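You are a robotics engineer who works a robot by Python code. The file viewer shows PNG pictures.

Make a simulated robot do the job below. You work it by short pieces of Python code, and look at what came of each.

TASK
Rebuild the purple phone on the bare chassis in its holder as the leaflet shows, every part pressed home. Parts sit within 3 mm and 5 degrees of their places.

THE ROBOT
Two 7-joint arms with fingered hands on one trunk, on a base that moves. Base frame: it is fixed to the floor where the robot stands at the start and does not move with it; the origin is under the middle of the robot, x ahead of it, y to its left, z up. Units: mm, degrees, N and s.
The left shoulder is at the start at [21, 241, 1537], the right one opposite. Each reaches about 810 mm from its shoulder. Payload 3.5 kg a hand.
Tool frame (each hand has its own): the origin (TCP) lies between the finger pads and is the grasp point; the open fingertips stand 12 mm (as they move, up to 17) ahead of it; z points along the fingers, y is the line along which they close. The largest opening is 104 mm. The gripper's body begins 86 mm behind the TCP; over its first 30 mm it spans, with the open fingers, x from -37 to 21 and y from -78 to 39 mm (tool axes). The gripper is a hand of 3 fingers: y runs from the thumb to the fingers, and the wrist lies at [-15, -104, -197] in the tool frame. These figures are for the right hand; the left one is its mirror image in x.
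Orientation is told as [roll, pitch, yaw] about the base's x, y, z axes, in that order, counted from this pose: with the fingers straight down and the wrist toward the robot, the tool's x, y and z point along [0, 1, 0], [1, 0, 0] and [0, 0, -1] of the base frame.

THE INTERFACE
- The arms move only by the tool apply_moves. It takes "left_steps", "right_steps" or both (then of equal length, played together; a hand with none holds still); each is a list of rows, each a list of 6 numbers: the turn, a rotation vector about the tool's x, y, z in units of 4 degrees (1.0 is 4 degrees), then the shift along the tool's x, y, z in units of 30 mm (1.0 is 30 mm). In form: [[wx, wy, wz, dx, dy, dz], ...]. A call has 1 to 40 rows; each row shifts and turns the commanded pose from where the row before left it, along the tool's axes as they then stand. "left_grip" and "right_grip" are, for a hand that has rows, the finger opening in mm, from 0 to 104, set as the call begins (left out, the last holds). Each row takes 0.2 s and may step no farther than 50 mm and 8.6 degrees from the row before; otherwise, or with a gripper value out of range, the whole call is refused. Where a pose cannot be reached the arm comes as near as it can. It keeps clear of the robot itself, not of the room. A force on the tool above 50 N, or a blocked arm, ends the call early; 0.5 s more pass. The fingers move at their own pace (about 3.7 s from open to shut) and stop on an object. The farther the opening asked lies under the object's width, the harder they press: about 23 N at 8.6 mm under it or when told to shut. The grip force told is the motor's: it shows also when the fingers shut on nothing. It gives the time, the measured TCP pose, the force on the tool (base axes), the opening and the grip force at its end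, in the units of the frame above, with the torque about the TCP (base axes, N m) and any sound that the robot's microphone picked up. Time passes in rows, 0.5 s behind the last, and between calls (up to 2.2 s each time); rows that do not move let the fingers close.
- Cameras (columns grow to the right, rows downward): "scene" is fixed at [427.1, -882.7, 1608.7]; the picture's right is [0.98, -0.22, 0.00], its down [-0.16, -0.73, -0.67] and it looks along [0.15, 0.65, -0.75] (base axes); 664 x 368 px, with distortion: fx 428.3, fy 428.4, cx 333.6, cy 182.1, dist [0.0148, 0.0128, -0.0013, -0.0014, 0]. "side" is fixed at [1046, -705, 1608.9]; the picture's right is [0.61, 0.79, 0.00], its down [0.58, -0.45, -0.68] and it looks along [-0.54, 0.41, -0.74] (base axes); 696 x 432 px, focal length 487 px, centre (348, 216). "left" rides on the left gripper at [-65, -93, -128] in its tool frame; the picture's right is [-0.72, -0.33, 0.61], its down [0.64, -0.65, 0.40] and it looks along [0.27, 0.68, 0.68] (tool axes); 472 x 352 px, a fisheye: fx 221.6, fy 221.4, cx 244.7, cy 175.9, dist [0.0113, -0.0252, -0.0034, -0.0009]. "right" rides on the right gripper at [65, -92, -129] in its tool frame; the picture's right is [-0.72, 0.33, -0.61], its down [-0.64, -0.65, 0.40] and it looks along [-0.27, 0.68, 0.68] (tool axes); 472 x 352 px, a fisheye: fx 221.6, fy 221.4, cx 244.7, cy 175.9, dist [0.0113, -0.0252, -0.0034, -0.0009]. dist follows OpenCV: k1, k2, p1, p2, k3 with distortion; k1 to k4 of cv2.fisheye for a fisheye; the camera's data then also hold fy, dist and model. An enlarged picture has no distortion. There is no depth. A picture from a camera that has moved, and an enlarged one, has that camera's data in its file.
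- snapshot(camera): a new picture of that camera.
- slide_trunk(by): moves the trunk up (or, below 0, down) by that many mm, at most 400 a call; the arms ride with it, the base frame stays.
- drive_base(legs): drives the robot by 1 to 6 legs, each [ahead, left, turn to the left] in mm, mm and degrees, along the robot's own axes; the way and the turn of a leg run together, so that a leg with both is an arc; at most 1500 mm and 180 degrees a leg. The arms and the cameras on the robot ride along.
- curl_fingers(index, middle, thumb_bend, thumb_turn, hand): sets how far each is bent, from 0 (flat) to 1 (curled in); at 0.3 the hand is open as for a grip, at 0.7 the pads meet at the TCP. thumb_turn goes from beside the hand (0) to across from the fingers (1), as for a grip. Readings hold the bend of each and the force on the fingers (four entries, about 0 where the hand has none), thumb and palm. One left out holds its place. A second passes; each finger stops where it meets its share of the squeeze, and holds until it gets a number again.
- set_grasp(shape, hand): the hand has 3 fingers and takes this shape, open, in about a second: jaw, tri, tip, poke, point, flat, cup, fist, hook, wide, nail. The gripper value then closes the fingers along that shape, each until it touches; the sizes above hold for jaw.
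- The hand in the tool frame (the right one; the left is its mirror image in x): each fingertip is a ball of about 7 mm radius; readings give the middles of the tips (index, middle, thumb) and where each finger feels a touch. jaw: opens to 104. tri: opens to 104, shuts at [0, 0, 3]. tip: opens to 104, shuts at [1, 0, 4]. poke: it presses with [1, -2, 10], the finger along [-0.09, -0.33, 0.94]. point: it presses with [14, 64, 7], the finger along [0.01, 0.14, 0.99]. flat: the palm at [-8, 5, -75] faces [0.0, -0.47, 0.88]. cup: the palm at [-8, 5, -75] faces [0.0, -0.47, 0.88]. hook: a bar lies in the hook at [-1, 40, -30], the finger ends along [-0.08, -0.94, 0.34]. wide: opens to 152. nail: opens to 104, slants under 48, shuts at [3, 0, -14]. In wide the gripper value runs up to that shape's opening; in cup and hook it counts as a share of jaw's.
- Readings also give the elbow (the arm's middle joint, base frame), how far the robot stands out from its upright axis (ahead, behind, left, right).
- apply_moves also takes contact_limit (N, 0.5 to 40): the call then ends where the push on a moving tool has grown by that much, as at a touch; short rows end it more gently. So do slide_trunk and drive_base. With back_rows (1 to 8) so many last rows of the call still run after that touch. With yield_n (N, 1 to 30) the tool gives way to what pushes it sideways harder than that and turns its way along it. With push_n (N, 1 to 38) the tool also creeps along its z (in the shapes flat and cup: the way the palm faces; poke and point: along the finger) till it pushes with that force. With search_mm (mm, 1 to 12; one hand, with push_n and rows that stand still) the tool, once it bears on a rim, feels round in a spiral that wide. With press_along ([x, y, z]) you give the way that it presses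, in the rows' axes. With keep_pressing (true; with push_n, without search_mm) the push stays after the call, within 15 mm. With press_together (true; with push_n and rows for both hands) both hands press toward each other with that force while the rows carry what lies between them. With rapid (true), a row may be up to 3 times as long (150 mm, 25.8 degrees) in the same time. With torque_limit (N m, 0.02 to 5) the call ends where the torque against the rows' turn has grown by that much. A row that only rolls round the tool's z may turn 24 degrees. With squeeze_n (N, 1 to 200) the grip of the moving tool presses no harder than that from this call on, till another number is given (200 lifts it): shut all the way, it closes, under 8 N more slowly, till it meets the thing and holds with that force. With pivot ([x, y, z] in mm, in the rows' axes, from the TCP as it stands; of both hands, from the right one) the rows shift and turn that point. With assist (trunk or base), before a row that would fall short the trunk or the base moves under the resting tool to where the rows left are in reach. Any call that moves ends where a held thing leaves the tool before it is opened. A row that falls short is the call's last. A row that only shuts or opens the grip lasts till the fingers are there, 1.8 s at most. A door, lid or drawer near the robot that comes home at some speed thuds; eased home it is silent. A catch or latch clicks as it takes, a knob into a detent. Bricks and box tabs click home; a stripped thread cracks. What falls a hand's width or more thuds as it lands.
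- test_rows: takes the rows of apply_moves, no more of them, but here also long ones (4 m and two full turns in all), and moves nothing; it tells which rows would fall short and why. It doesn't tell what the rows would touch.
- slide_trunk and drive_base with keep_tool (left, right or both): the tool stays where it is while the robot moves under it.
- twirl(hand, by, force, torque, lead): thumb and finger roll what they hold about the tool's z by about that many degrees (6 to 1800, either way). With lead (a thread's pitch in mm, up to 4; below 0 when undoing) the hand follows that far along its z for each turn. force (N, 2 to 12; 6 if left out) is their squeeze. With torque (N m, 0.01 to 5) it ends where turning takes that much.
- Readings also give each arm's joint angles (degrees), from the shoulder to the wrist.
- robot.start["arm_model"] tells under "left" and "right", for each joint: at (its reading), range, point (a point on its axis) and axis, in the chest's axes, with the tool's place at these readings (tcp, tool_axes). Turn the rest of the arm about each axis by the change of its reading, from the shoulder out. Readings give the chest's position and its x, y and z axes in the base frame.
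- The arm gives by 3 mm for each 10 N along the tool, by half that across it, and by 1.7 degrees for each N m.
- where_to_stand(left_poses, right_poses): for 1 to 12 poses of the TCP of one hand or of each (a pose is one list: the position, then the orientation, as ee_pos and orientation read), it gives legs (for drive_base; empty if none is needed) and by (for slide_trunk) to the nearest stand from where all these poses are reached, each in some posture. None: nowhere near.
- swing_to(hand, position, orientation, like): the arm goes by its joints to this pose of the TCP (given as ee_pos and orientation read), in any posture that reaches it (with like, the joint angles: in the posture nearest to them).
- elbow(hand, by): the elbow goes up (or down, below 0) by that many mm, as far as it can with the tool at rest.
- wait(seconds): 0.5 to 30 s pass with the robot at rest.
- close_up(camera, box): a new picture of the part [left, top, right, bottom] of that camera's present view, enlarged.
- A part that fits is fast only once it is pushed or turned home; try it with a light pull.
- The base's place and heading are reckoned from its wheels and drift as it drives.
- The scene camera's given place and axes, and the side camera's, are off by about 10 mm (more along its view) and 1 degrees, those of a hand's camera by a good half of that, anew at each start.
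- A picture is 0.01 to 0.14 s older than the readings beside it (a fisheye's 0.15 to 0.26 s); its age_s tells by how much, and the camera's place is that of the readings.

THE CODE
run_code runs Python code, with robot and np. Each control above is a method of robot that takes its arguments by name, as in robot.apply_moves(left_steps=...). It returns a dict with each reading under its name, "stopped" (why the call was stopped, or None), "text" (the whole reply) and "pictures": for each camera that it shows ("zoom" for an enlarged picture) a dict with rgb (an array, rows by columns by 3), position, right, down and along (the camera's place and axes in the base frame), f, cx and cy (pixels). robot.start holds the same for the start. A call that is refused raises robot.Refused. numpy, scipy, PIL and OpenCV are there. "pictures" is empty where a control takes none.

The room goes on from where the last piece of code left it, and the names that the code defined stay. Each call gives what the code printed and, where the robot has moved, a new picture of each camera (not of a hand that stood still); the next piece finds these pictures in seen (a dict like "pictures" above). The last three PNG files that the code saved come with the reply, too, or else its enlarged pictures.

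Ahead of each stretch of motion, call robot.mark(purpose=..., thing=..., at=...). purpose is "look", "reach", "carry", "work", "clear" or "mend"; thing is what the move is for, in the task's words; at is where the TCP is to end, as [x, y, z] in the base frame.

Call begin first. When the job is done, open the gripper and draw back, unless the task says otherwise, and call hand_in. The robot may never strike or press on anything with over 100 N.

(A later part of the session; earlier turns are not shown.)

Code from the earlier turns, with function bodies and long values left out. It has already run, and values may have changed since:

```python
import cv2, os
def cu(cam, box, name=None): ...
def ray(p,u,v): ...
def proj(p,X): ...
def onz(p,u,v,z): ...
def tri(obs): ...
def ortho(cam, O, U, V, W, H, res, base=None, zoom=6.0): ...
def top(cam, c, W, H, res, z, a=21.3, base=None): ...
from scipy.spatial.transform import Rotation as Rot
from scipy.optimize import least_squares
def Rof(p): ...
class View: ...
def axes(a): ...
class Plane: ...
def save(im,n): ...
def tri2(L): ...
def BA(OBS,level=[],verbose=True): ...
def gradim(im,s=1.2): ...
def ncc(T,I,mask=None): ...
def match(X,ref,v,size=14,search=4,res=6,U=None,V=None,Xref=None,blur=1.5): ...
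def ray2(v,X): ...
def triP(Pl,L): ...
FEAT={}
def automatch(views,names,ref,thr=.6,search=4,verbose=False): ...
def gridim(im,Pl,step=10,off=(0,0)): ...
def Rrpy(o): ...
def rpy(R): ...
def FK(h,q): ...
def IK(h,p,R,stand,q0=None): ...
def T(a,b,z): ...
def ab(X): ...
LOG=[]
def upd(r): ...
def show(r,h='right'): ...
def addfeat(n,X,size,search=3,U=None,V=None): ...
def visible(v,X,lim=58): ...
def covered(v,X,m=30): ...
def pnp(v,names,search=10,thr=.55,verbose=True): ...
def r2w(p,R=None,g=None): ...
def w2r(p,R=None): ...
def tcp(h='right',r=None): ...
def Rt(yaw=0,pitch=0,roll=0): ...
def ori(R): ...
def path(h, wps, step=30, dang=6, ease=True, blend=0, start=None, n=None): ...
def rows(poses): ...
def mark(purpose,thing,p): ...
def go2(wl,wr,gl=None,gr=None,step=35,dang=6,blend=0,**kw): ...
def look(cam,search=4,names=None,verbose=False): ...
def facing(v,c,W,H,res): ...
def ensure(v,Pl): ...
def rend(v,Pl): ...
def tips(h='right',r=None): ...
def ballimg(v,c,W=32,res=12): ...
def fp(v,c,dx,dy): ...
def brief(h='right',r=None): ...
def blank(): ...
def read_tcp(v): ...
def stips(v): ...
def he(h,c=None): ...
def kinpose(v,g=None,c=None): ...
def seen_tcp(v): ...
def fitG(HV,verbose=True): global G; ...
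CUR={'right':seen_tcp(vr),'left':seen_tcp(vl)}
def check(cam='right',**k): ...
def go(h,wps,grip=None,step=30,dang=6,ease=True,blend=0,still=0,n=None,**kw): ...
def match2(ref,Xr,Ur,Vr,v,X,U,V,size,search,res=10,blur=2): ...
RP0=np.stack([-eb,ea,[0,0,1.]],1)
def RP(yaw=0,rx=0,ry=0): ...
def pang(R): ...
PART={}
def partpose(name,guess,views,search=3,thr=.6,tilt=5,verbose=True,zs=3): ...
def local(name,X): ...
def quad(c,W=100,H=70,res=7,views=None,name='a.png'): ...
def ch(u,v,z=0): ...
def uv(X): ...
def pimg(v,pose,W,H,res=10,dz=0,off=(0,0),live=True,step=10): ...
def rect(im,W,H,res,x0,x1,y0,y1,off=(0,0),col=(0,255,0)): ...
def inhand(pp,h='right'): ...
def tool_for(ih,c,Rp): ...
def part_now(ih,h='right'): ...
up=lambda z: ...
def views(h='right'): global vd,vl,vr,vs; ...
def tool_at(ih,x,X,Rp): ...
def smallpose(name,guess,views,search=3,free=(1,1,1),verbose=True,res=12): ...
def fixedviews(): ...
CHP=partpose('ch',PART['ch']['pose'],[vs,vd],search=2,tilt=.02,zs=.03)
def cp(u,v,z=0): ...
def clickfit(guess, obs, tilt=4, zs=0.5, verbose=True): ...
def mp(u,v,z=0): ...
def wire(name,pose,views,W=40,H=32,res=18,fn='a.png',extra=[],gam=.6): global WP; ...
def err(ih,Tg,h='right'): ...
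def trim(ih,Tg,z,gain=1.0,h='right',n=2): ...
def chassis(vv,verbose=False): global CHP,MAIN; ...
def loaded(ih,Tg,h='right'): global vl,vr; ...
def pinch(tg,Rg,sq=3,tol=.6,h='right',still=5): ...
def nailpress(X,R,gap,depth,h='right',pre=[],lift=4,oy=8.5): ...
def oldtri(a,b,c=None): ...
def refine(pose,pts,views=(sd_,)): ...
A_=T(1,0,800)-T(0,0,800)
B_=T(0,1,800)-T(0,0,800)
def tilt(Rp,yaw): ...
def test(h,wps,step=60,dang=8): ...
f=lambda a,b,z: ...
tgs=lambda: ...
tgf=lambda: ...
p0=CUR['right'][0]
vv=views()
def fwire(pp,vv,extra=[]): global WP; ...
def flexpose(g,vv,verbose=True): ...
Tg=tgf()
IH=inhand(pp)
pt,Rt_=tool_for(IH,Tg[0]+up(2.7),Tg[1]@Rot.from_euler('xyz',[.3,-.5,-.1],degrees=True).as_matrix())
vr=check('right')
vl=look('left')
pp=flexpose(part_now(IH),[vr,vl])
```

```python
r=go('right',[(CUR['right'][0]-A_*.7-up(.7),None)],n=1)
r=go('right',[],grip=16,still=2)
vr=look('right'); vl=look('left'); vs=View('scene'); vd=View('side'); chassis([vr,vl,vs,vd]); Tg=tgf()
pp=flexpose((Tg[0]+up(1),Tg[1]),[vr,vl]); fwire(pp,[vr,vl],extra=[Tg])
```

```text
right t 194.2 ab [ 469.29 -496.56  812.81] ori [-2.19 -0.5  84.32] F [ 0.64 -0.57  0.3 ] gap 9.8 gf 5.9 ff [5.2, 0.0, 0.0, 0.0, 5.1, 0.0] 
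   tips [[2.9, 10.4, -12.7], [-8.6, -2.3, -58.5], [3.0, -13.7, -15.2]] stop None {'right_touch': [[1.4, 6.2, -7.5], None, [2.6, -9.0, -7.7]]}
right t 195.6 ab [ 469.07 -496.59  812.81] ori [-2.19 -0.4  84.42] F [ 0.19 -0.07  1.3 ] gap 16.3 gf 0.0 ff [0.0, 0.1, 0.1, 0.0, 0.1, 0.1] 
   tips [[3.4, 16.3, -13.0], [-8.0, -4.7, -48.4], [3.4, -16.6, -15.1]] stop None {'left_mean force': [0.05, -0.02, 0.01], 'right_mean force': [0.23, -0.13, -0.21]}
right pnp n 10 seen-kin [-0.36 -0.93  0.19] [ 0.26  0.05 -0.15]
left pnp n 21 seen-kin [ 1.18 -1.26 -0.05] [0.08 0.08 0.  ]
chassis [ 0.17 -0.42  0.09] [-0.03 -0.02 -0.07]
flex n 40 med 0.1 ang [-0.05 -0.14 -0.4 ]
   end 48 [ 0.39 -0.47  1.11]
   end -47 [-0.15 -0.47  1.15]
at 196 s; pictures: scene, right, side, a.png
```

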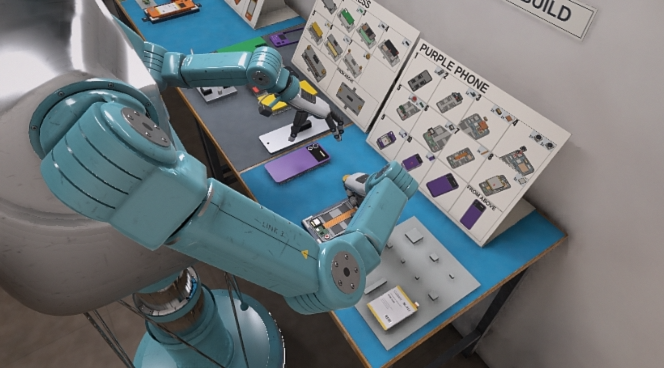

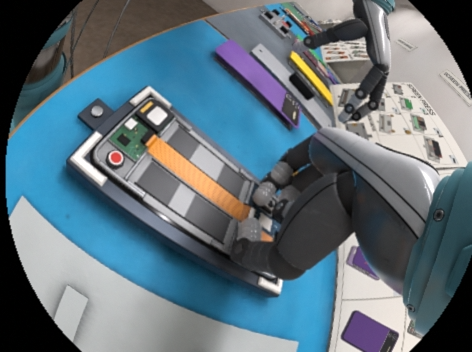

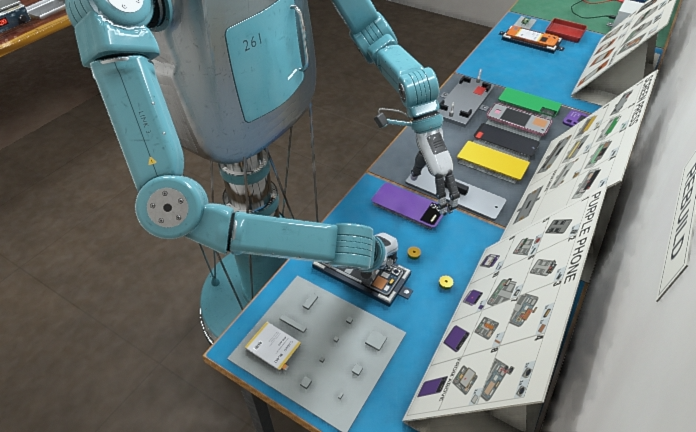

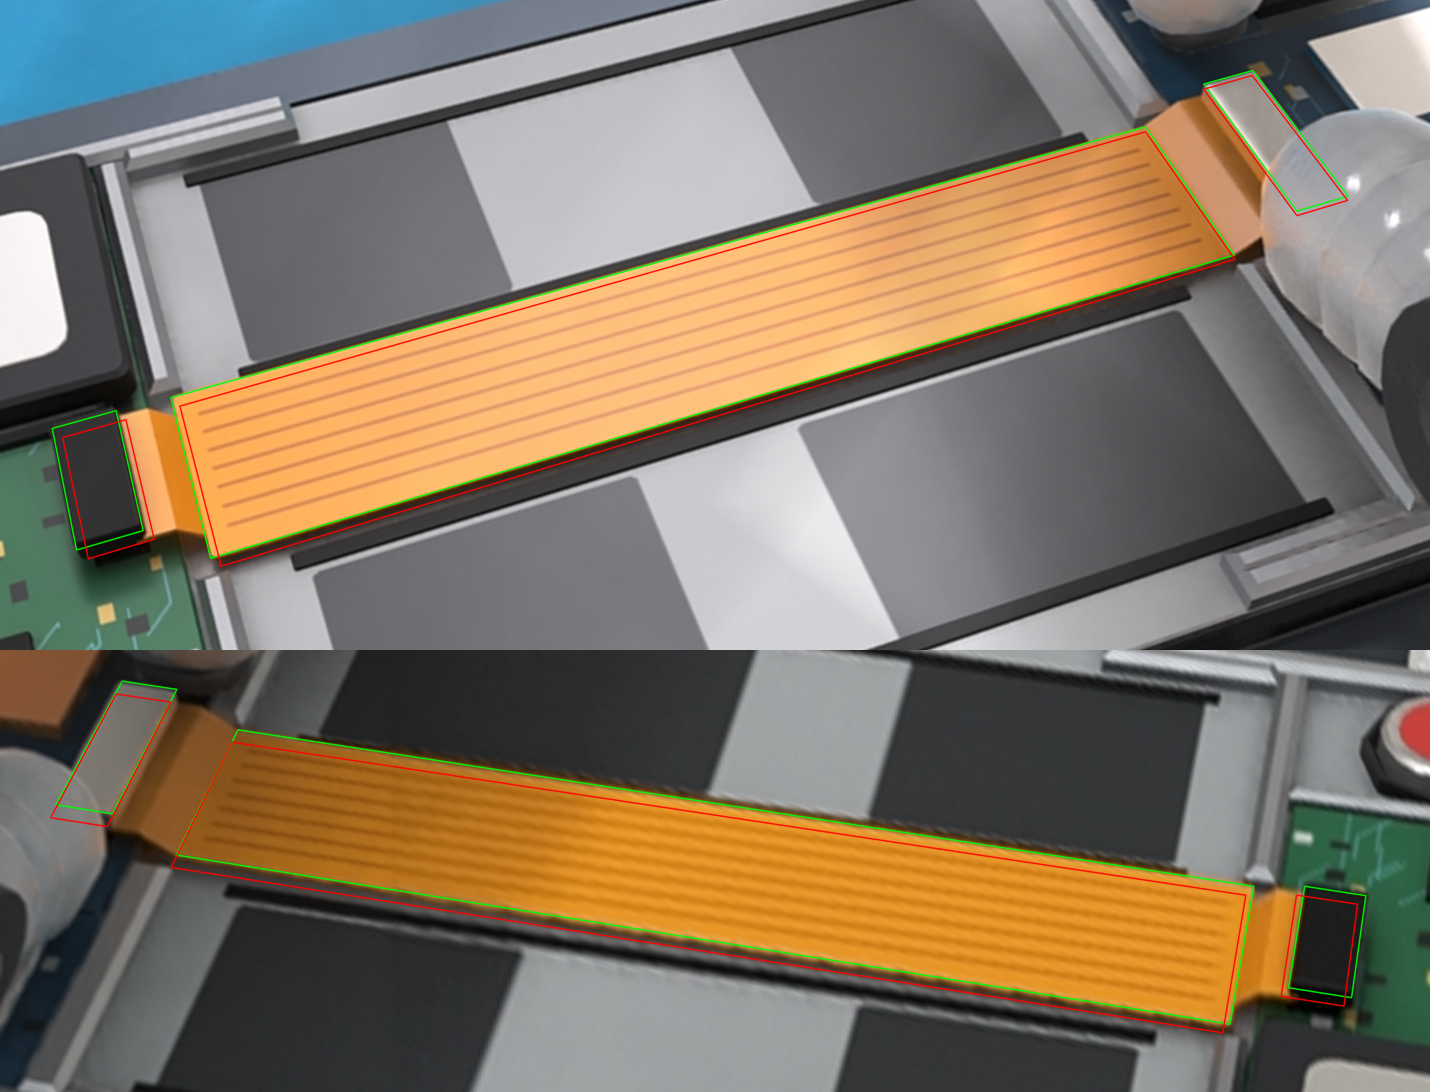

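```python
CUR['right']=seen_tcp(vr); p0=CUR['right'][0]
r=nailpress(pp[0],Rt(86,6,0),16,5,pre=[(p0+up(7),None)],lift=6,oy=8.5)
for q in LOG[-2:]: print(q.get('heard'))
vr=look('right'); vl=look('left'); vs=View('scene'); vd=View('side'); chassis([vr,vl,vs,vd]); Tg=tgf()
pp=flexpose((Tg[0]+up(.3),Tg[1]),[vr,vl]); fwire(pp,[vr,vl],extra=[Tg])
```

```text
right t 198.1 ab [ 420.7  -515.74  816.02] ori [ 0.21  6.3  86.32] F [-0.49  0.4   0.3 ] gap 15.7 gf 0.1 ff [0.1, 0.0, 0.0, 0.2, 0.0, 0.1] 
   tips [[3.5, 14.7, -13.0], [-8.0, -4.7, -48.4], [3.4, -16.6, -15.1]] stop None {}
right t 199.2 ab [ 421.41 -515.26  811.02] ori [ 0.01  6.1  86.32] F [0.76 0.03 5.5 ] gap 16.4 gf 0.0 ff [4.5, 0.0, 0.1, 0.0, 0.0, 0.1] 
   tips [[2.6, 15.1, -15.6], [-8.0, -4.7, -48.4], [3.4, -16.6, -15.1]] stop None {'right_touch': [[5.8, 18.0, -8.2], None, None], 'heard': 'snap'}
None
snap
right pnp n 10 seen-kin [-0.22 -0.4   0.55] [ 0.13  0.08 -0.11]
left pnp n 21 seen-kin [ 1.12 -1.3  -0.  ] [0.08 0.07 0.01]
chassis [ 0.46 -0.46  0.08] [-0.03 -0.02 -0.07]
flex n 20 med 0.06 ang [ 0.09 -2.55 -0.02]
   end 48 [ 0.07 -0.28  0.33]
   end -47 [ 0.15 -0.28  0.13]
at 199 s; pictures: scene, right, side, a.png
```

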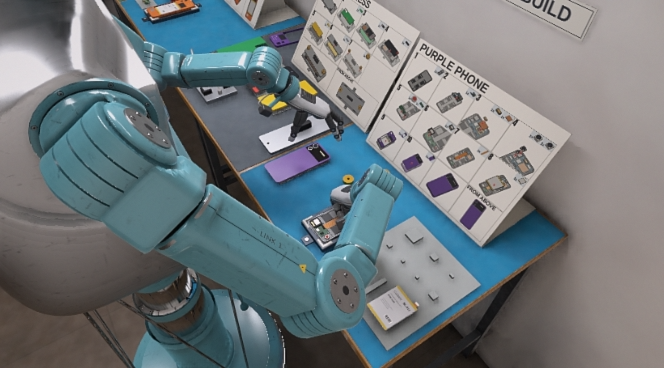

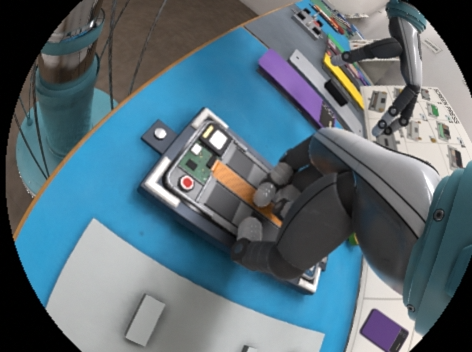

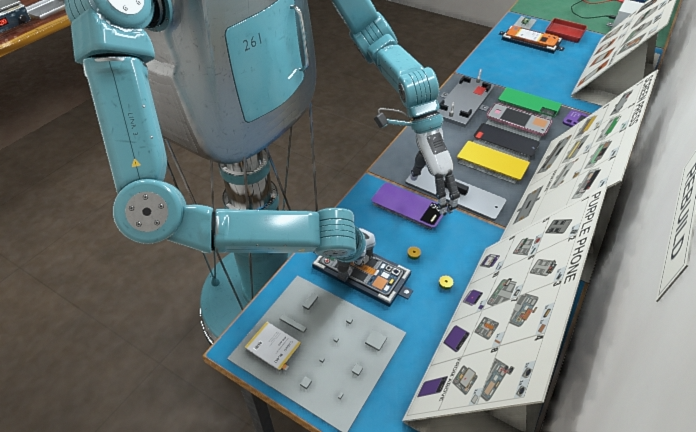

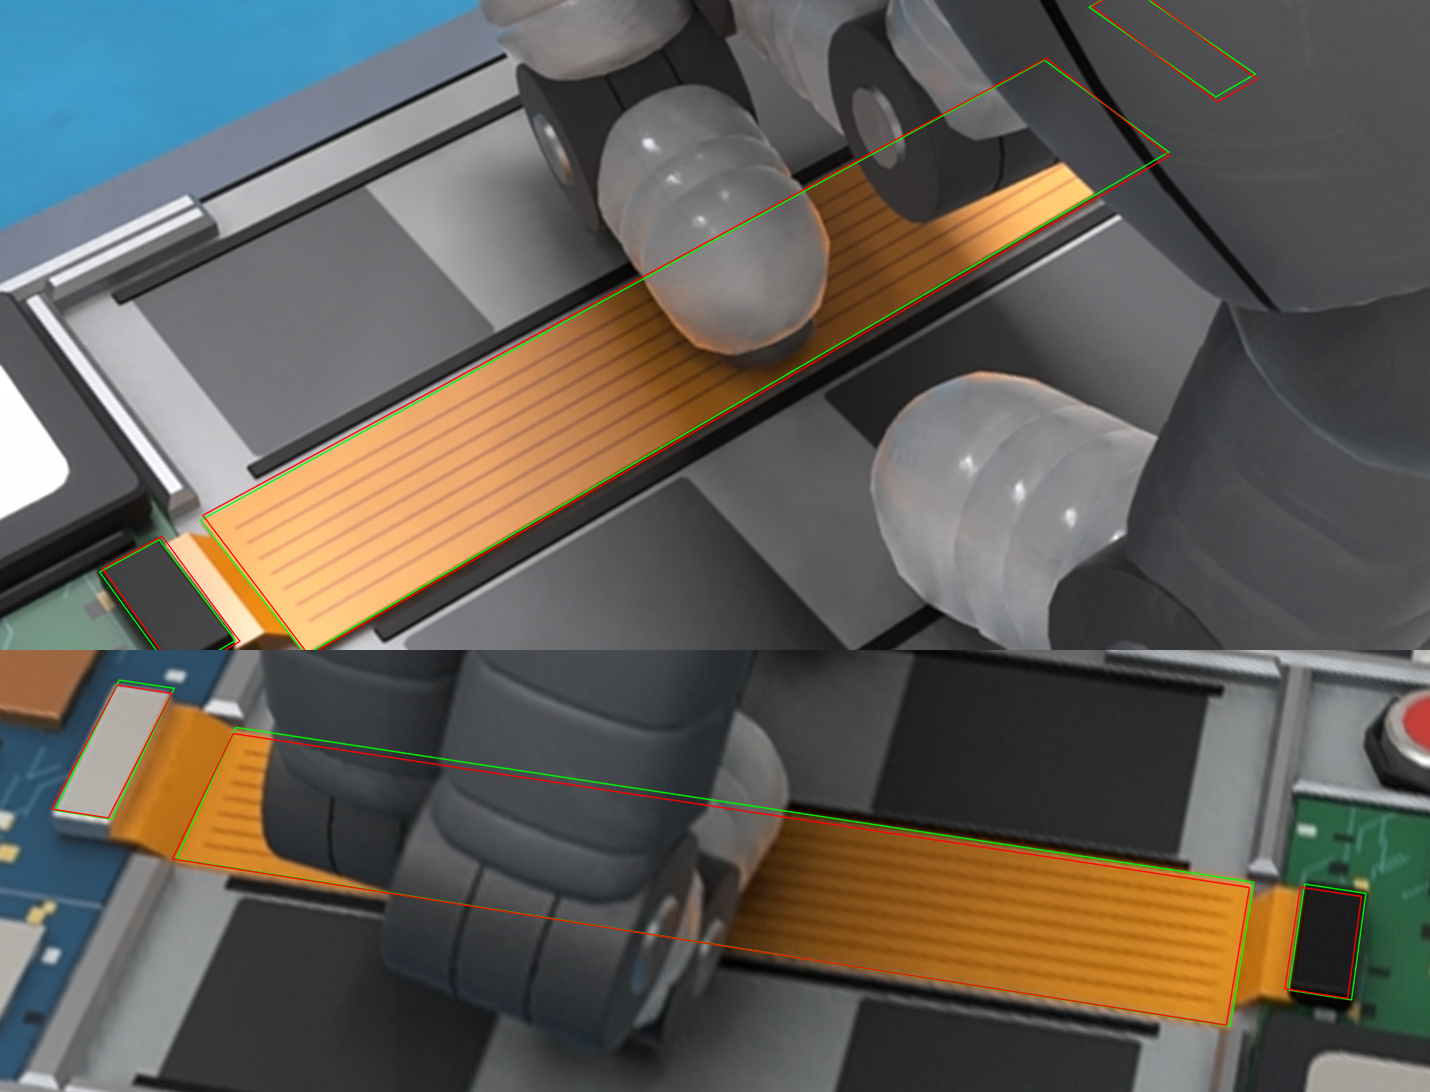

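```python
seen_=set()
for r in LOG:
    for h in('left','right'):
        k=(h,r[h+'_shape'],round(r[h+'_finger_gap']/3))
        if k not in seen_ and (r[h+'_shape']!='nail' or r[h+'_finger_gap']>35):
            seen_.add(k); print(h,r['time_s'],r[h+'_shape'],r[h+'_finger_gap'],np.array(r[h+'_fingertips']).tolist(),r[h+'_grip_force'],r.get(h+'_touch'))
BP=(T(383,-729,813.7),RP(-1.5))
ims=[pimg(v,BP,80,110,res=9,step=5) for v in (vs,vd)]
save(np.hstack(ims),'a.png')
```

```text
left 3.4 jaw 103.2 [[-6.1, 57.8, 3.2], [11.0, 58.4, 4.1], [0.2, -58.7, 2.0]] 0.0 None
right 3.4 jaw 103.7 [[5.5, 57.5, 3.2], [-11.0, 58.6, 3.9], [0.1, -58.7, 1.9]] 0.0 None
right 4.3 nail 103.1 [[1.3, 58.1, 3.3], [-9.5, -4.0, -41.4], [0.1, -58.7, 1.9]] 0.1 None
right 7.3 nail 55.0 [[0.3, 33.9, -9.1], [-9.2, -2.1, -47.2], [0.1, -35.3, -9.3]] 0.0 None
right 12.1 nail 45.2 [[1.2, 30.5, -14.1], [-9.2, -2.1, -47.2], [1.4, -31.3, -15.5]] 0.1 None
right 13.5 nail 69.8 [[0.3, 41.7, 3.1], [-9.2, -2.1, -47.2], [-0.4, -40.8, 2.2]] 0.0 None
right 14.4 tip 95.7 [[0.7, 56.2, 2.2], [-9.2, -2.1, -47.2], [0.2, -57.3, 2.2]] 0.1 None
right 17.1 tip 52.6 [[0.4, 34.1, 3.8], [-9.2, -2.1, -47.2], [0.2, -35.1, 3.1]] 0.1 None
right 19.4 tip 42.2 [[-0.2, 27.0, 2.9], [-8.7, -3.4, -52.9], [-0.4, -28.2, 3.4]] 4.1 [[-0.2, 23.2, 6.0], None, [-0.1, -22.9, 6.2]]
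right 20.5 tip 25.9 [[-0.3, 20.6, 4.3], [-8.3, -3.9, -48.1], [-0.6, -20.9, 3.2]] 0.1 None
right 28.9 tip 0.0 [[0.7, 4.5, 4.2], [-9.6, -3.8, -46.8], [0.9, -8.0, 4.7]] 3.3 None
right 29.8 nail 95.8 [[0.6, 52.9, 3.9], [-9.6, -3.8, -46.8], [0.3, -55.9, 3.1]] 0.1 None
right 31.5 nail 47.8 [[1.2, 27.5, -13.4], [-10.1, -3.1, -47.6], [-0.2, -31.8, -10.1]] 1.7 None
right 35.1 nail 40.7 [[0.5, 27.8, -14.3], [-9.1, -4.2, -52.1], [1.0, -28.1, -15.1]] 3.3 [[-1.6, 23.5, -8.4], None, [2.5, -22.4, -9.2]]
at 199 s; pictures: a.png
```

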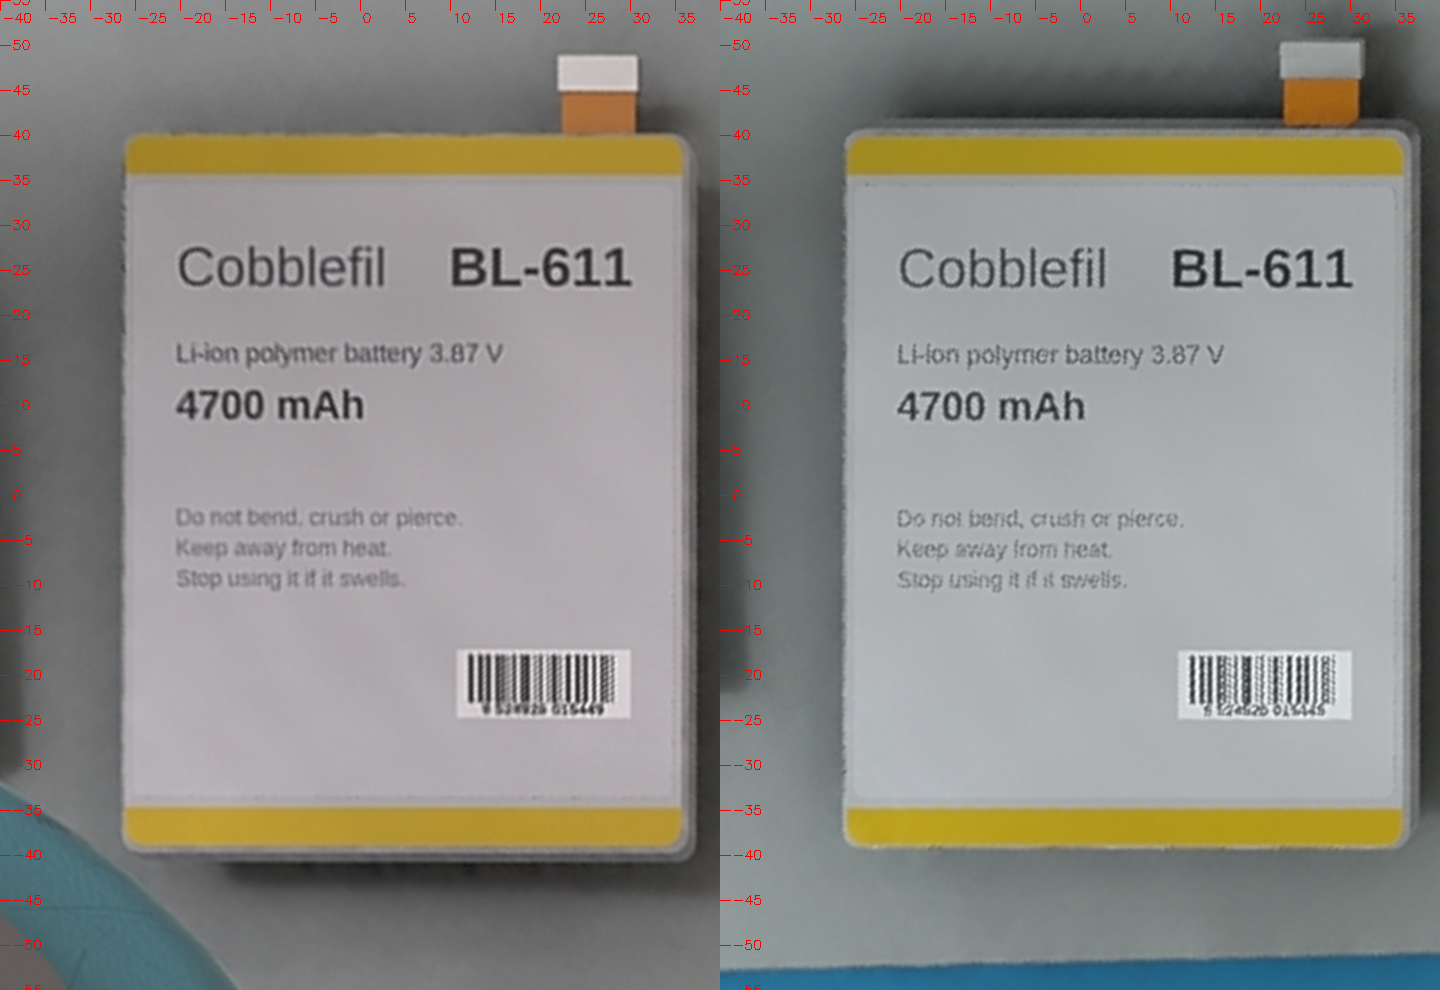

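```python
BP=(BP[0]+BP[1]@np.array([4.9,.4,0]),RP(-1.6)); THING='battery'
PART['bat']=dict(pose=BP,dim=(62.8,79.8,4.2),pts=[((-19,25,0),12),((-6,25,0),10),((10,25,0),10),((21,25,0),10),((-19,10,0),11),((-6,12,0),11),((15.5,-21.3,0),20),((-19,-6,0),12),((-3,-6,0),12)],ref={'scene':vs,'side':vd,'right':vs,'left':vs})
Rg=Rt(88.4,-1,0); tg=BP[0]-Rg@np.array([-1.3,-.3,1.8]); print(ab(tg))
p0=CUR['right'][0]
mark('reach','battery',tg)
r=go('right',[(p0+up(24),None),(tg+up(30),Rg)],step=40,dang=4,blend=10)
r=upd(robot.set_grasp(shape='jaw',hand='right')); brief('right')
r=go('right',[(tg+up(11),Rg)],grip=70,n=5,still=2)
vv=views(); print('to go',ab(tg-CUR['right'][0])); print(ab(stips(vr)))
pp=partpose('bat',BP,vv,search=2,verbose=False); print(ab(pp[0]),ab(BP[0]),pang(pp[1]))
wire('bat',pp,vv,W=130,H=100,res=5)
```

```text
[ 381.98 -733.6   815.5 ]
right t 201.7 ab [ 384.71 -733.44  846.33] ori [ 0.21 -0.7  88.82] F [-0.28  0.11  0.2 ] gap 16.8 gf 0.1 ff [0.0, 0.0, 0.0, 0.0, 0.1, 0.1] 
   tips [[2.7, 16.8, -13.3], [-8.0, -4.7, -48.4], [3.4, -16.6, -15.1]] stop None {}
right t 202.6 ab [ 384.9  -733.51  846.43] ori [ 0.21 -0.7  88.82] F [-0.13 -0.06 -0.1 ] gap 94.7 gf 0.1 ff [0.0, 0.0, 0.0, 0.1, 0.1, 0.0] 
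   tips [[5.6, 56.8, 3.2], [-10.9, 53.3, 5.1], [0.6, -58.1, 2.3]] stop None {}
right t 204.2 ab [ 384.03 -732.97  828.53] ori [ 0.21 -0.7  88.92] F [-0.22 -0.56  0.  ] gap 71.5 gf 0.1 ff [0.0, 0.0, 0.0, 0.0, 0.1, 0.0] 
   tips [[5.9, 41.3, 4.2], [-10.5, 42.6, 4.2], [-0.1, -42.5, 2.7]] stop None {'left_mean force': [-0.2, -0.29, 0.12], 'right_mean force': [0.33, 0.31, -0.27]}
right pnp n 12 seen-kin [ 0.54 -1.12 -1.05] [ 0.23  0.   -0.19]
 seen tcp [ 384.51 -734.11  827.4 ] [ 0.22 -0.93 88.74] expected [ 381.98 -733.6   826.5 ] [ 0.  -1.  88.4] tips [[379.51, -692.63, 823.89], [383.67, -776.55, 824.02]]
left pnp n 21 seen-kin [ 1.22 -1.23 -0.1 ] [0.08 0.08 0.  ]
to go [ -2.53   0.5  -11.9 ]
[[ 379.51 -692.63  823.89]
 [ 395.93 -691.69  823.85]
 [ 383.67 -776.55  824.02]]
[ 383.23 -733.87  813.58] [ 383.27 -733.91  813.7 ] [ 0.02  0.08 -1.59]
at 204 s; pictures: scene, right, side, a.png
```

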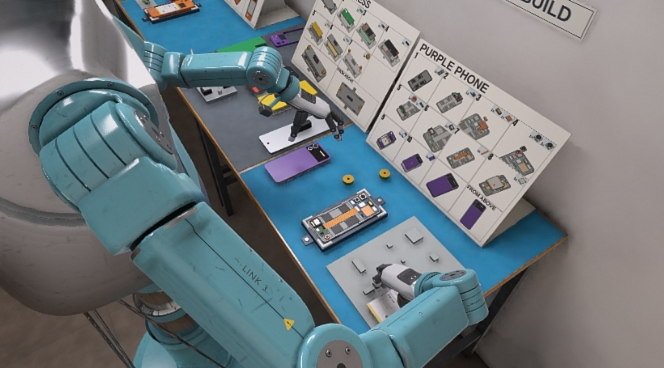

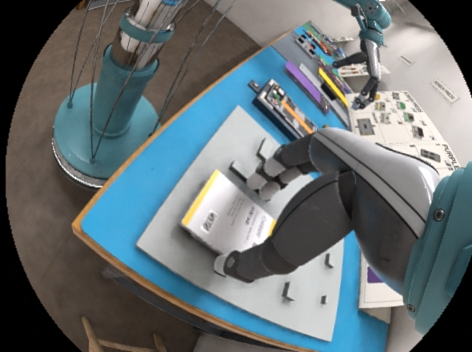

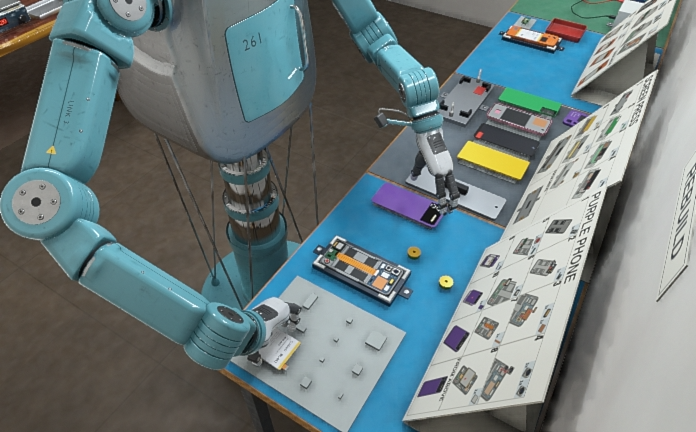

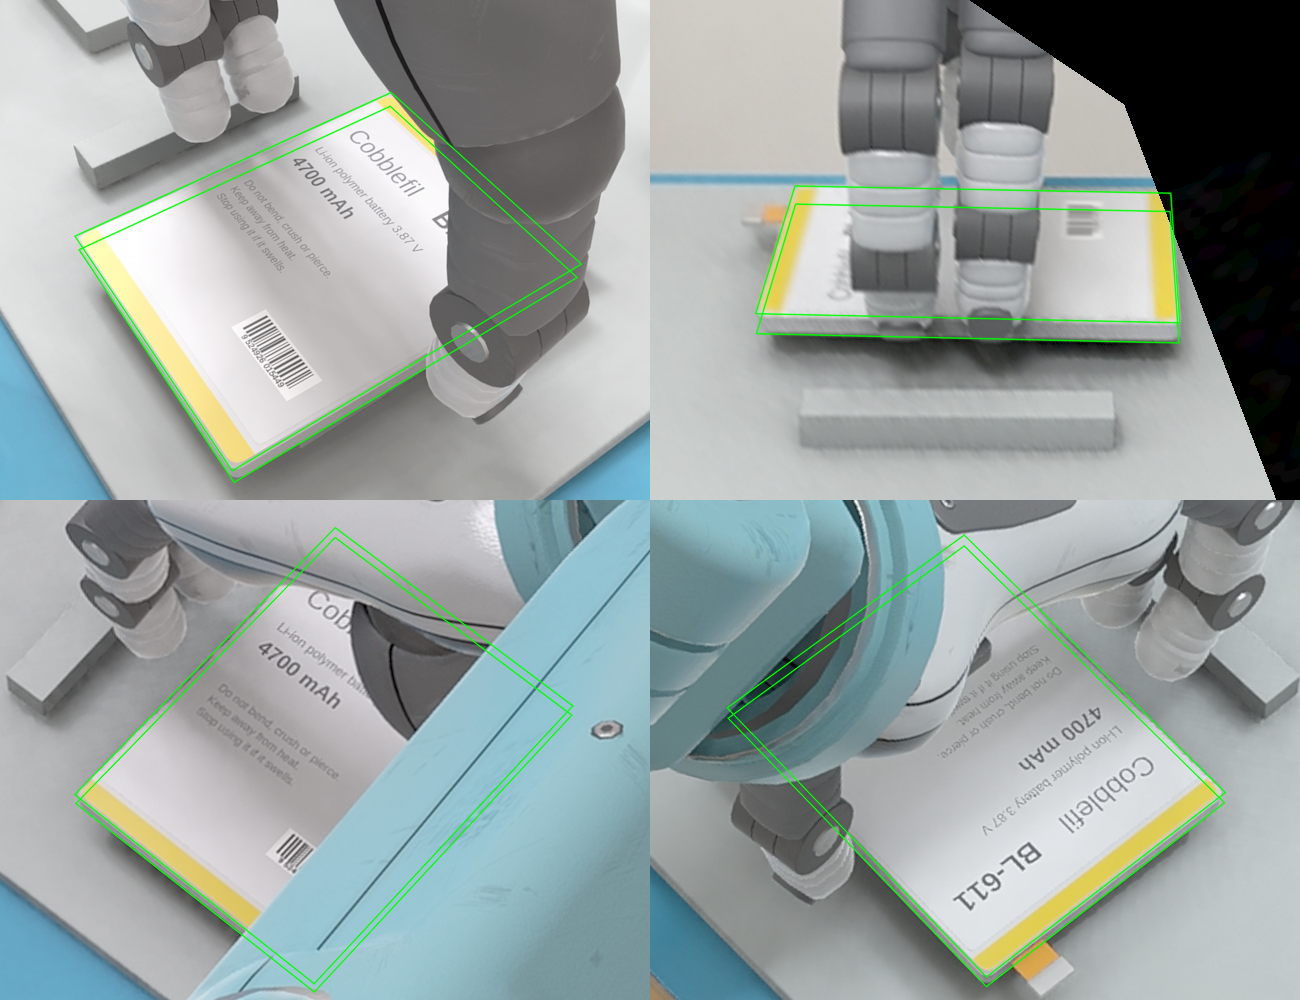

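```python
chassis(vv)
ims=[pimg(v,(cp(0,-12.1,z),CHP[1]),110,100,res=7,step=5) for v,z in((vs,0),(vd,0),(vl,0),(vl,-3))]
for im in ims: 
    rect(im,110,100,7,-31.4,31.4,-39.9,39.9)
save(np.vstack([np.hstack(ims[:2]),np.hstack(ims[2:])]),'a.png')
```

```text
chassis [ 0.47 -0.43  0.08] [-0.03 -0.02  0.  ]
at 204 s; pictures: a.png
```

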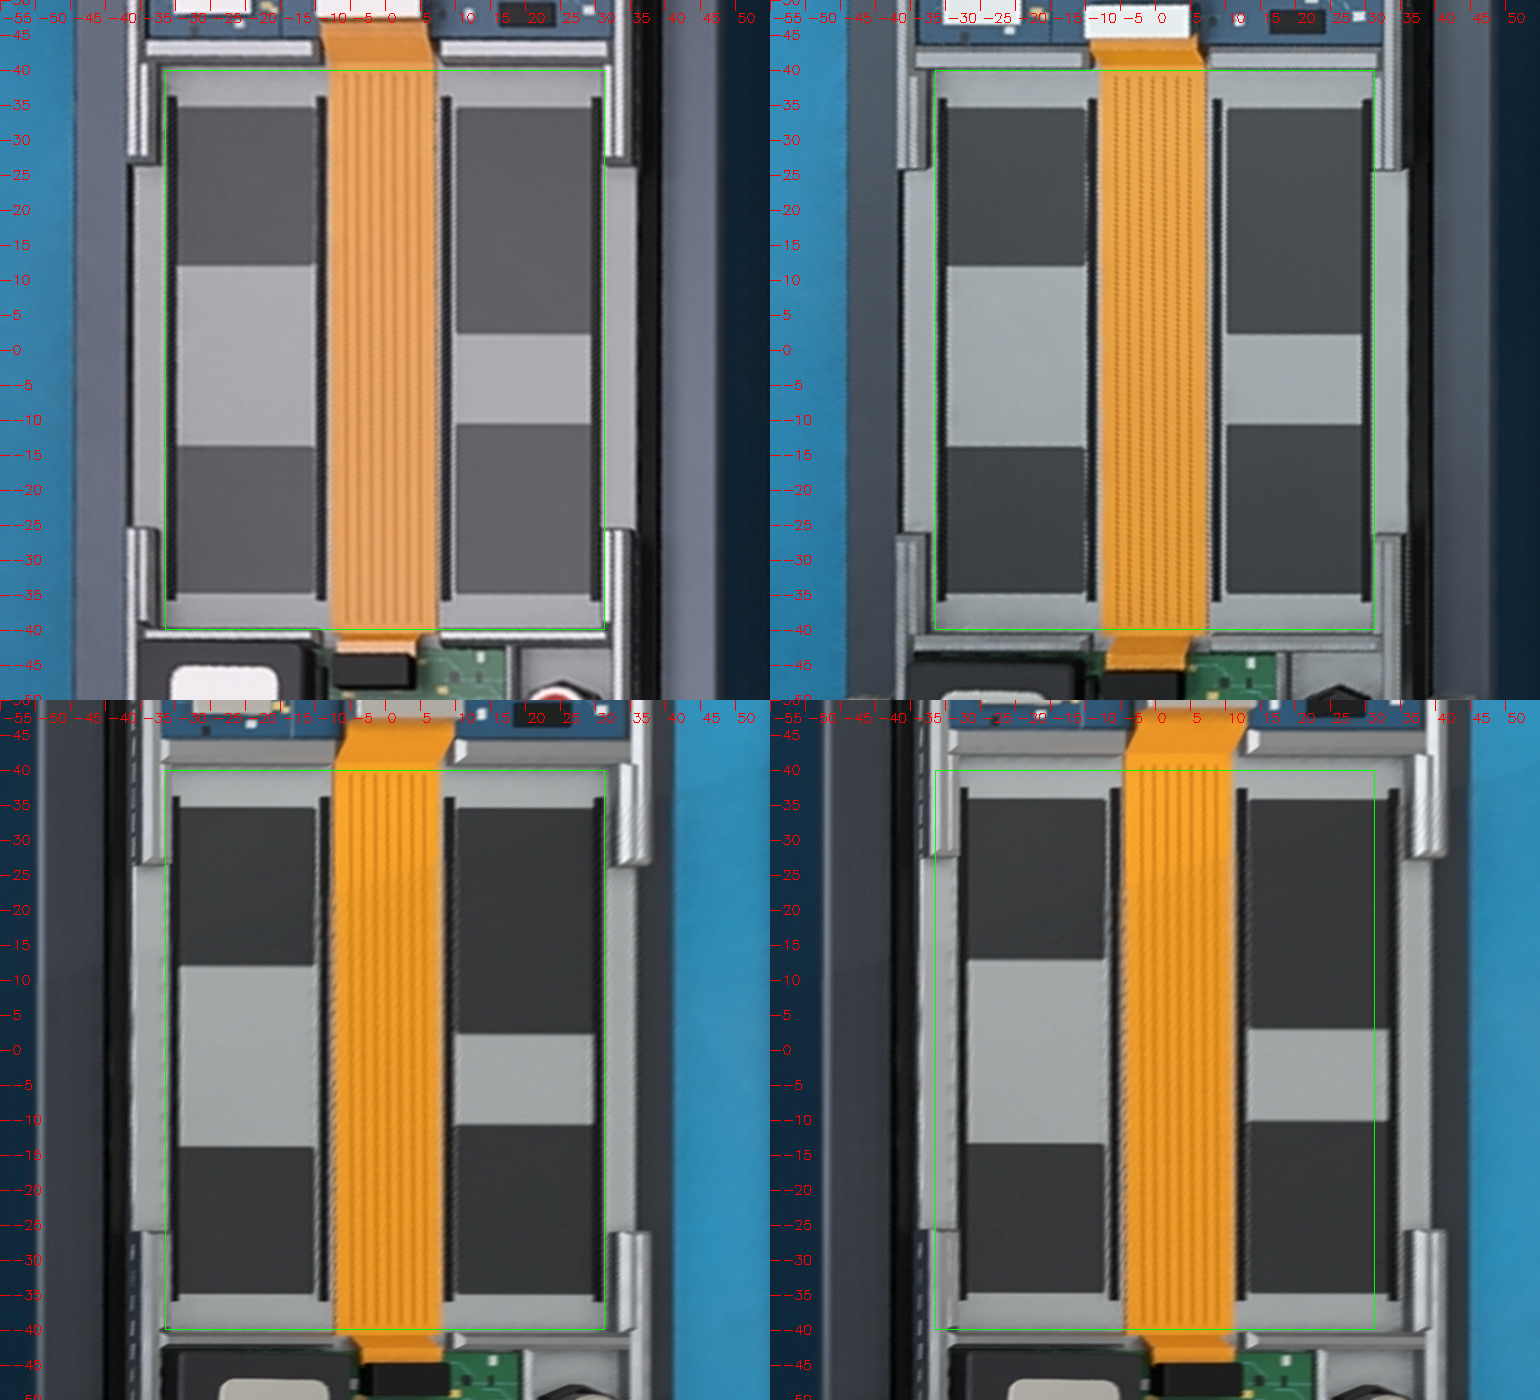

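```python
tg2=tg+up(.3)-A_*.3
r=go('right',[(tg2,None)],n=3,still=2); vr=check('right'); d=tg2-CUR['right'][0]; print(ab(d),ab(stips(vr)))
if abs(d[2])<.5 and np.linalg.norm(d)<1.5: r=go('right',[],grip=50,still=4,squeeze_n=10)
else: r=go('right',[(tg2,None)],n=1,grip=50,still=4,squeeze_n=10)
FEAT_bat={k:FEAT.pop(k) for k in('bl','mah','bar') if k in FEAT}
vv=views(); print(ab(stips(vr))); pp=partpose('bat',pp,vv,search=3,verbose=False); print(ab(pp[0]),pang(pp[1]))
wire('bat',pp,vv[:2],W=130,H=100,res=5)
```

```text
right t 205.3 ab [ 382.2  -732.71  816.73] ori [ 0.31 -0.8  88.82] F [-0.35 -0.62  0.  ] gap 71.5 gf 0.1 ff [0.1, 0.0, 0.0, 0.0, 0.1, 0.0] 
   tips [[5.9, 41.3, 4.2], [-10.5, 42.6, 4.2], [-0.1, -42.5, 2.7]] stop None {'left_mean force': [-0.11, 0.07, 0.04], 'right_mean force': [0.07, 0.04, 0.38]}
right pnp n 11 seen-kin [ 0.1  -1.12 -0.75] [ 0.16 -0.08 -0.08]
 seen tcp [ 382.3  -733.82  815.96] [ 0.23 -0.96 88.74] expected [ 381.68 -733.6   815.8 ] [ 0.22 -0.93 88.74] tips [[377.29, -692.33, 812.48], [381.46, -776.26, 812.55]]
[-0.62  0.21 -0.16] [[ 377.29 -692.33  812.48]
 [ 393.72 -691.39  812.44]
 [ 381.46 -776.26  812.55]]
right t 206.9 ab [ 382.36 -732.87  816.63] ori [ 0.21 -0.8  88.82] F [-0.26 -0.11  0.5 ] gap 57.7 gf 10.1 ff [6.0, 3.5, 0.1, 0.0, 9.5, 0.1] 
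   tips [[5.8, 34.8, 3.9], [-10.8, 35.2, 4.7], [-0.5, -38.8, 2.6]] stop None {'left_mean force': [0.06, 0.09, 0.02], 'right_mean force': [-0.17, 0.11, 0.0], 'right_touch': [[6.1, 30.6, 4.1], [-11.2, 31.0, 4.4], [-0.4, -32.3, 3.0]]}
right pnp n 9 seen-kin [-0.13 -0.89 -0.99] [ 0.13 -0.04 -0.11]
 seen tcp [ 382.2  -733.77  815.62] [ 0.17 -0.93 88.71] expected [ 382.3  -733.82  815.96] [ 0.23 -0.96 88.74] tips [[377.17, -698.79, 812.31], [381.82, -772.53, 812.39]]
left pnp n 21 seen-kin [ 1.11 -1.25 -0.07] [0.08 0.08 0.  ]
[[ 377.17 -698.79  812.31]
 [ 393.77 -698.75  811.46]
 [ 381.82 -772.53  812.39]]
[ 383.2  -734.62  813.69] [-0.12  0.55 -1.21]
at 207 s; pictures: scene, right, side, a.png
```

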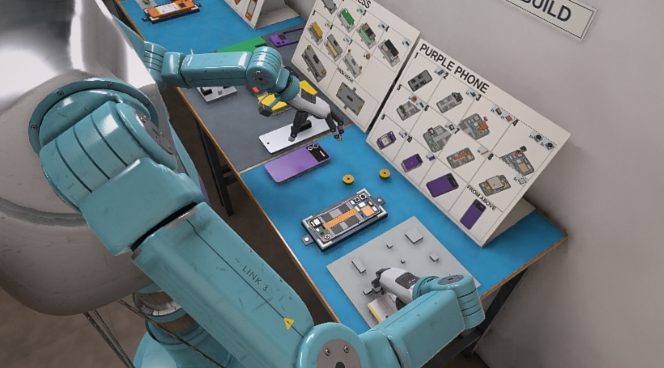

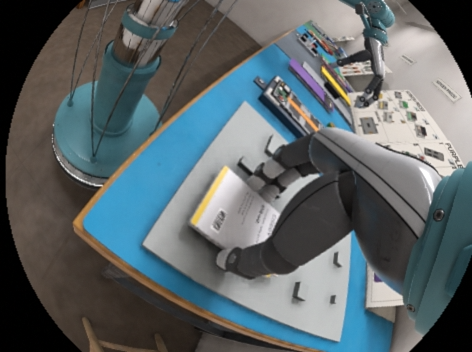

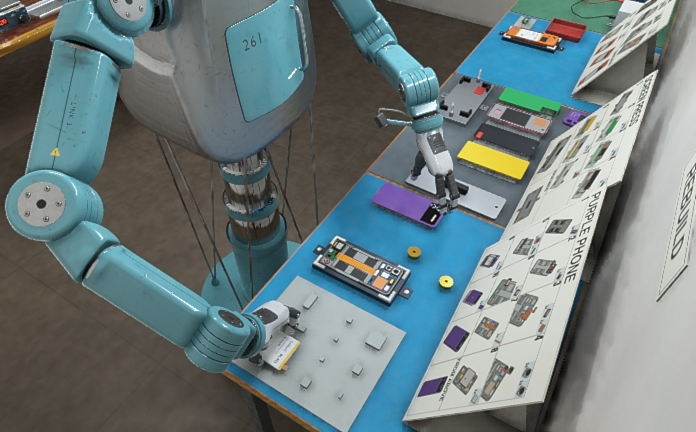

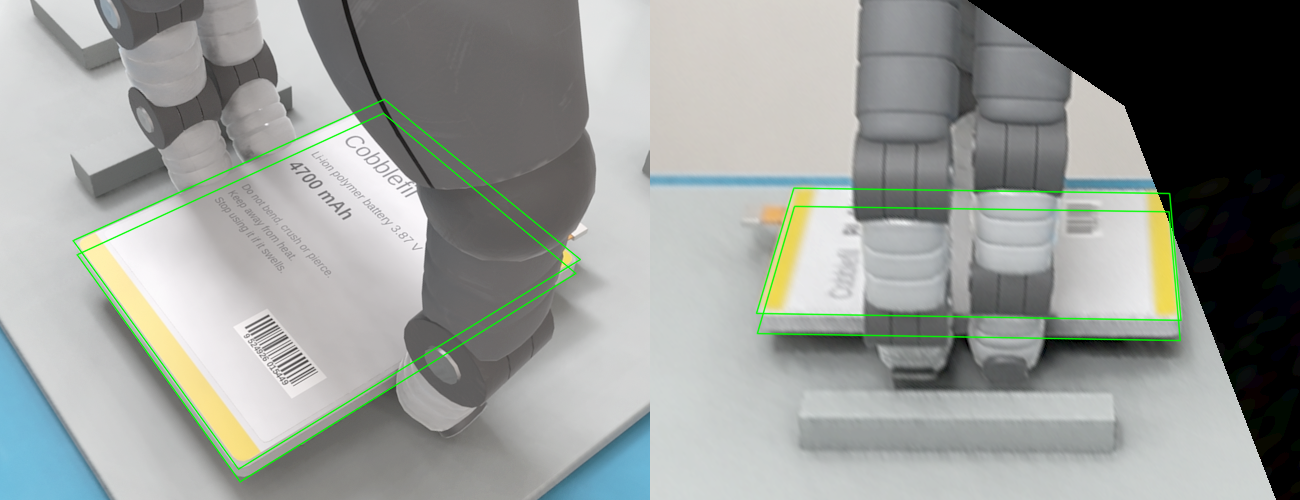

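```python
IH=inhand(pp); tgb=lambda:(cp(-.05,-12.1,4.8),CHP[1]); Tg=tgb()
pt,Rt_=tool_for(IH,*Tg); p0=CUR['right'][0]; print(ab(pt),ori(Rt_))
mark('carry','battery',pt)
r=go('right',[(p0+up(14),None)],step=6)
if not r['stopped'] and r['right_finger_gap']>54:
    r=go('right',[(p0+up(30)+B_*12,None),(pt+up(22)-B_*10,Rt_),(pt+up(8),Rt_)],step=28,dang=3,blend=8,still=2)
vv=views(); pp=partpose('bat',part_now(IH),vv,search=3); print(IH[0]); IH=inhand(pp); print(IH[0]); chassis(vv); Tg=tgb(); err(IH,Tg)
wire('bat',pp,vv,W=130,H=100,res=5,extra=[Tg])
```

```text
[ 417.05 -498.08  822.36] [ 0.08 -0.36 89.92]
right t 208.0 ab [ 382.01 -732.95  831.13] ori [ 0.31 -0.8  88.72] F [ 0.64  0.82 -0.2 ] gap 58.1 gf 9.5 ff [6.0, 3.6, 0.0, 0.0, 9.5, 0.1] 
   tips [[5.8, 34.8, 3.9], [-10.8, 35.2, 4.7], [-0.5, -38.8, 2.6]] stop None {'right_touch': [[6.2, 31.0, 4.3], [-12.0, 32.0, 3.9], [-0.1, -32.3, 2.5]]}
right t 211.2 ab [ 416.83 -495.68  830.82] ori [ 0.01 -0.4  89.72] F [ 0.51  0.77 -0.4 ] gap 58.1 gf 9.9 ff [5.9, 3.5, 0.1, 0.0, 9.5, 0.0] 
   tips [[5.8, 34.8, 3.9], [-10.8, 35.2, 4.7], [-0.5, -38.8, 2.6]] stop None {'left_mean force': [0.25, 0.05, 0.08], 'right_mean force': [-0.28, 0.03, -0.85], 'right_touch': [[5.7, 30.9, 3.7], [-11.3, 30.0, 3.6], [-0.6, -32.7, 3.5]]}
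right pnp n 9 seen-kin [-1.06 -1.73  0.65] [-0.09  0.11  0.06]
 seen tcp [ 415.77 -497.41  831.45] [ 0.12 -0.31 89.78] expected [ 417.05 -498.08  830.36] [ 0.08 -0.36 89.92] tips [[410.09, -462.57, 827.75], [416.11, -536.2, 828.63]]
left pnp n 21 seen-kin [ 1.09 -1.27 -0.05] [0.08 0.08 0.01]
bat at [ 416.67 -498.22  828.9 ] angles [ 0.09  1.22 -0.21] [(0, 'ri', 0.64, 0.32), (0, 'si', 0.91, 0.62), (1, 'ri', 0.6, 0.55), (1, 'si', 0.93, 0.43), (2, 'si', 0.97, 0.19), (3, 'si', 0.96, 0.05), (4, 'ri', 0.92, 0.13), (4, 'si', 0.92, 0.87), (5, 'ri', 0.94, 0.32), (5, 'si', 0.89, 0.68), (6, 'ri', 0.85, 0.23), (6, 'le', 0.66, 0.16), (7, 'ri', 0.86, 0.21), (7, 'sc', 0.87, 0.91), (8, 'ri', 0.89, 0.12), (8, 'sc', 0.71, 0.69), (8, 'si', 0.79, 0.9)]
[-1.03 -0.86  1.92]
[-0.91 -0.82  2.54]
chassis [ 0.47 -0.43  0.08] [-0.03 -0.02  0.  ]
  off (u,v,z) [-0.71 -1.41  8.46] ang [ 0.09  1.22 -0.21]
at 211 s; pictures: scene, right, side, a.png
```

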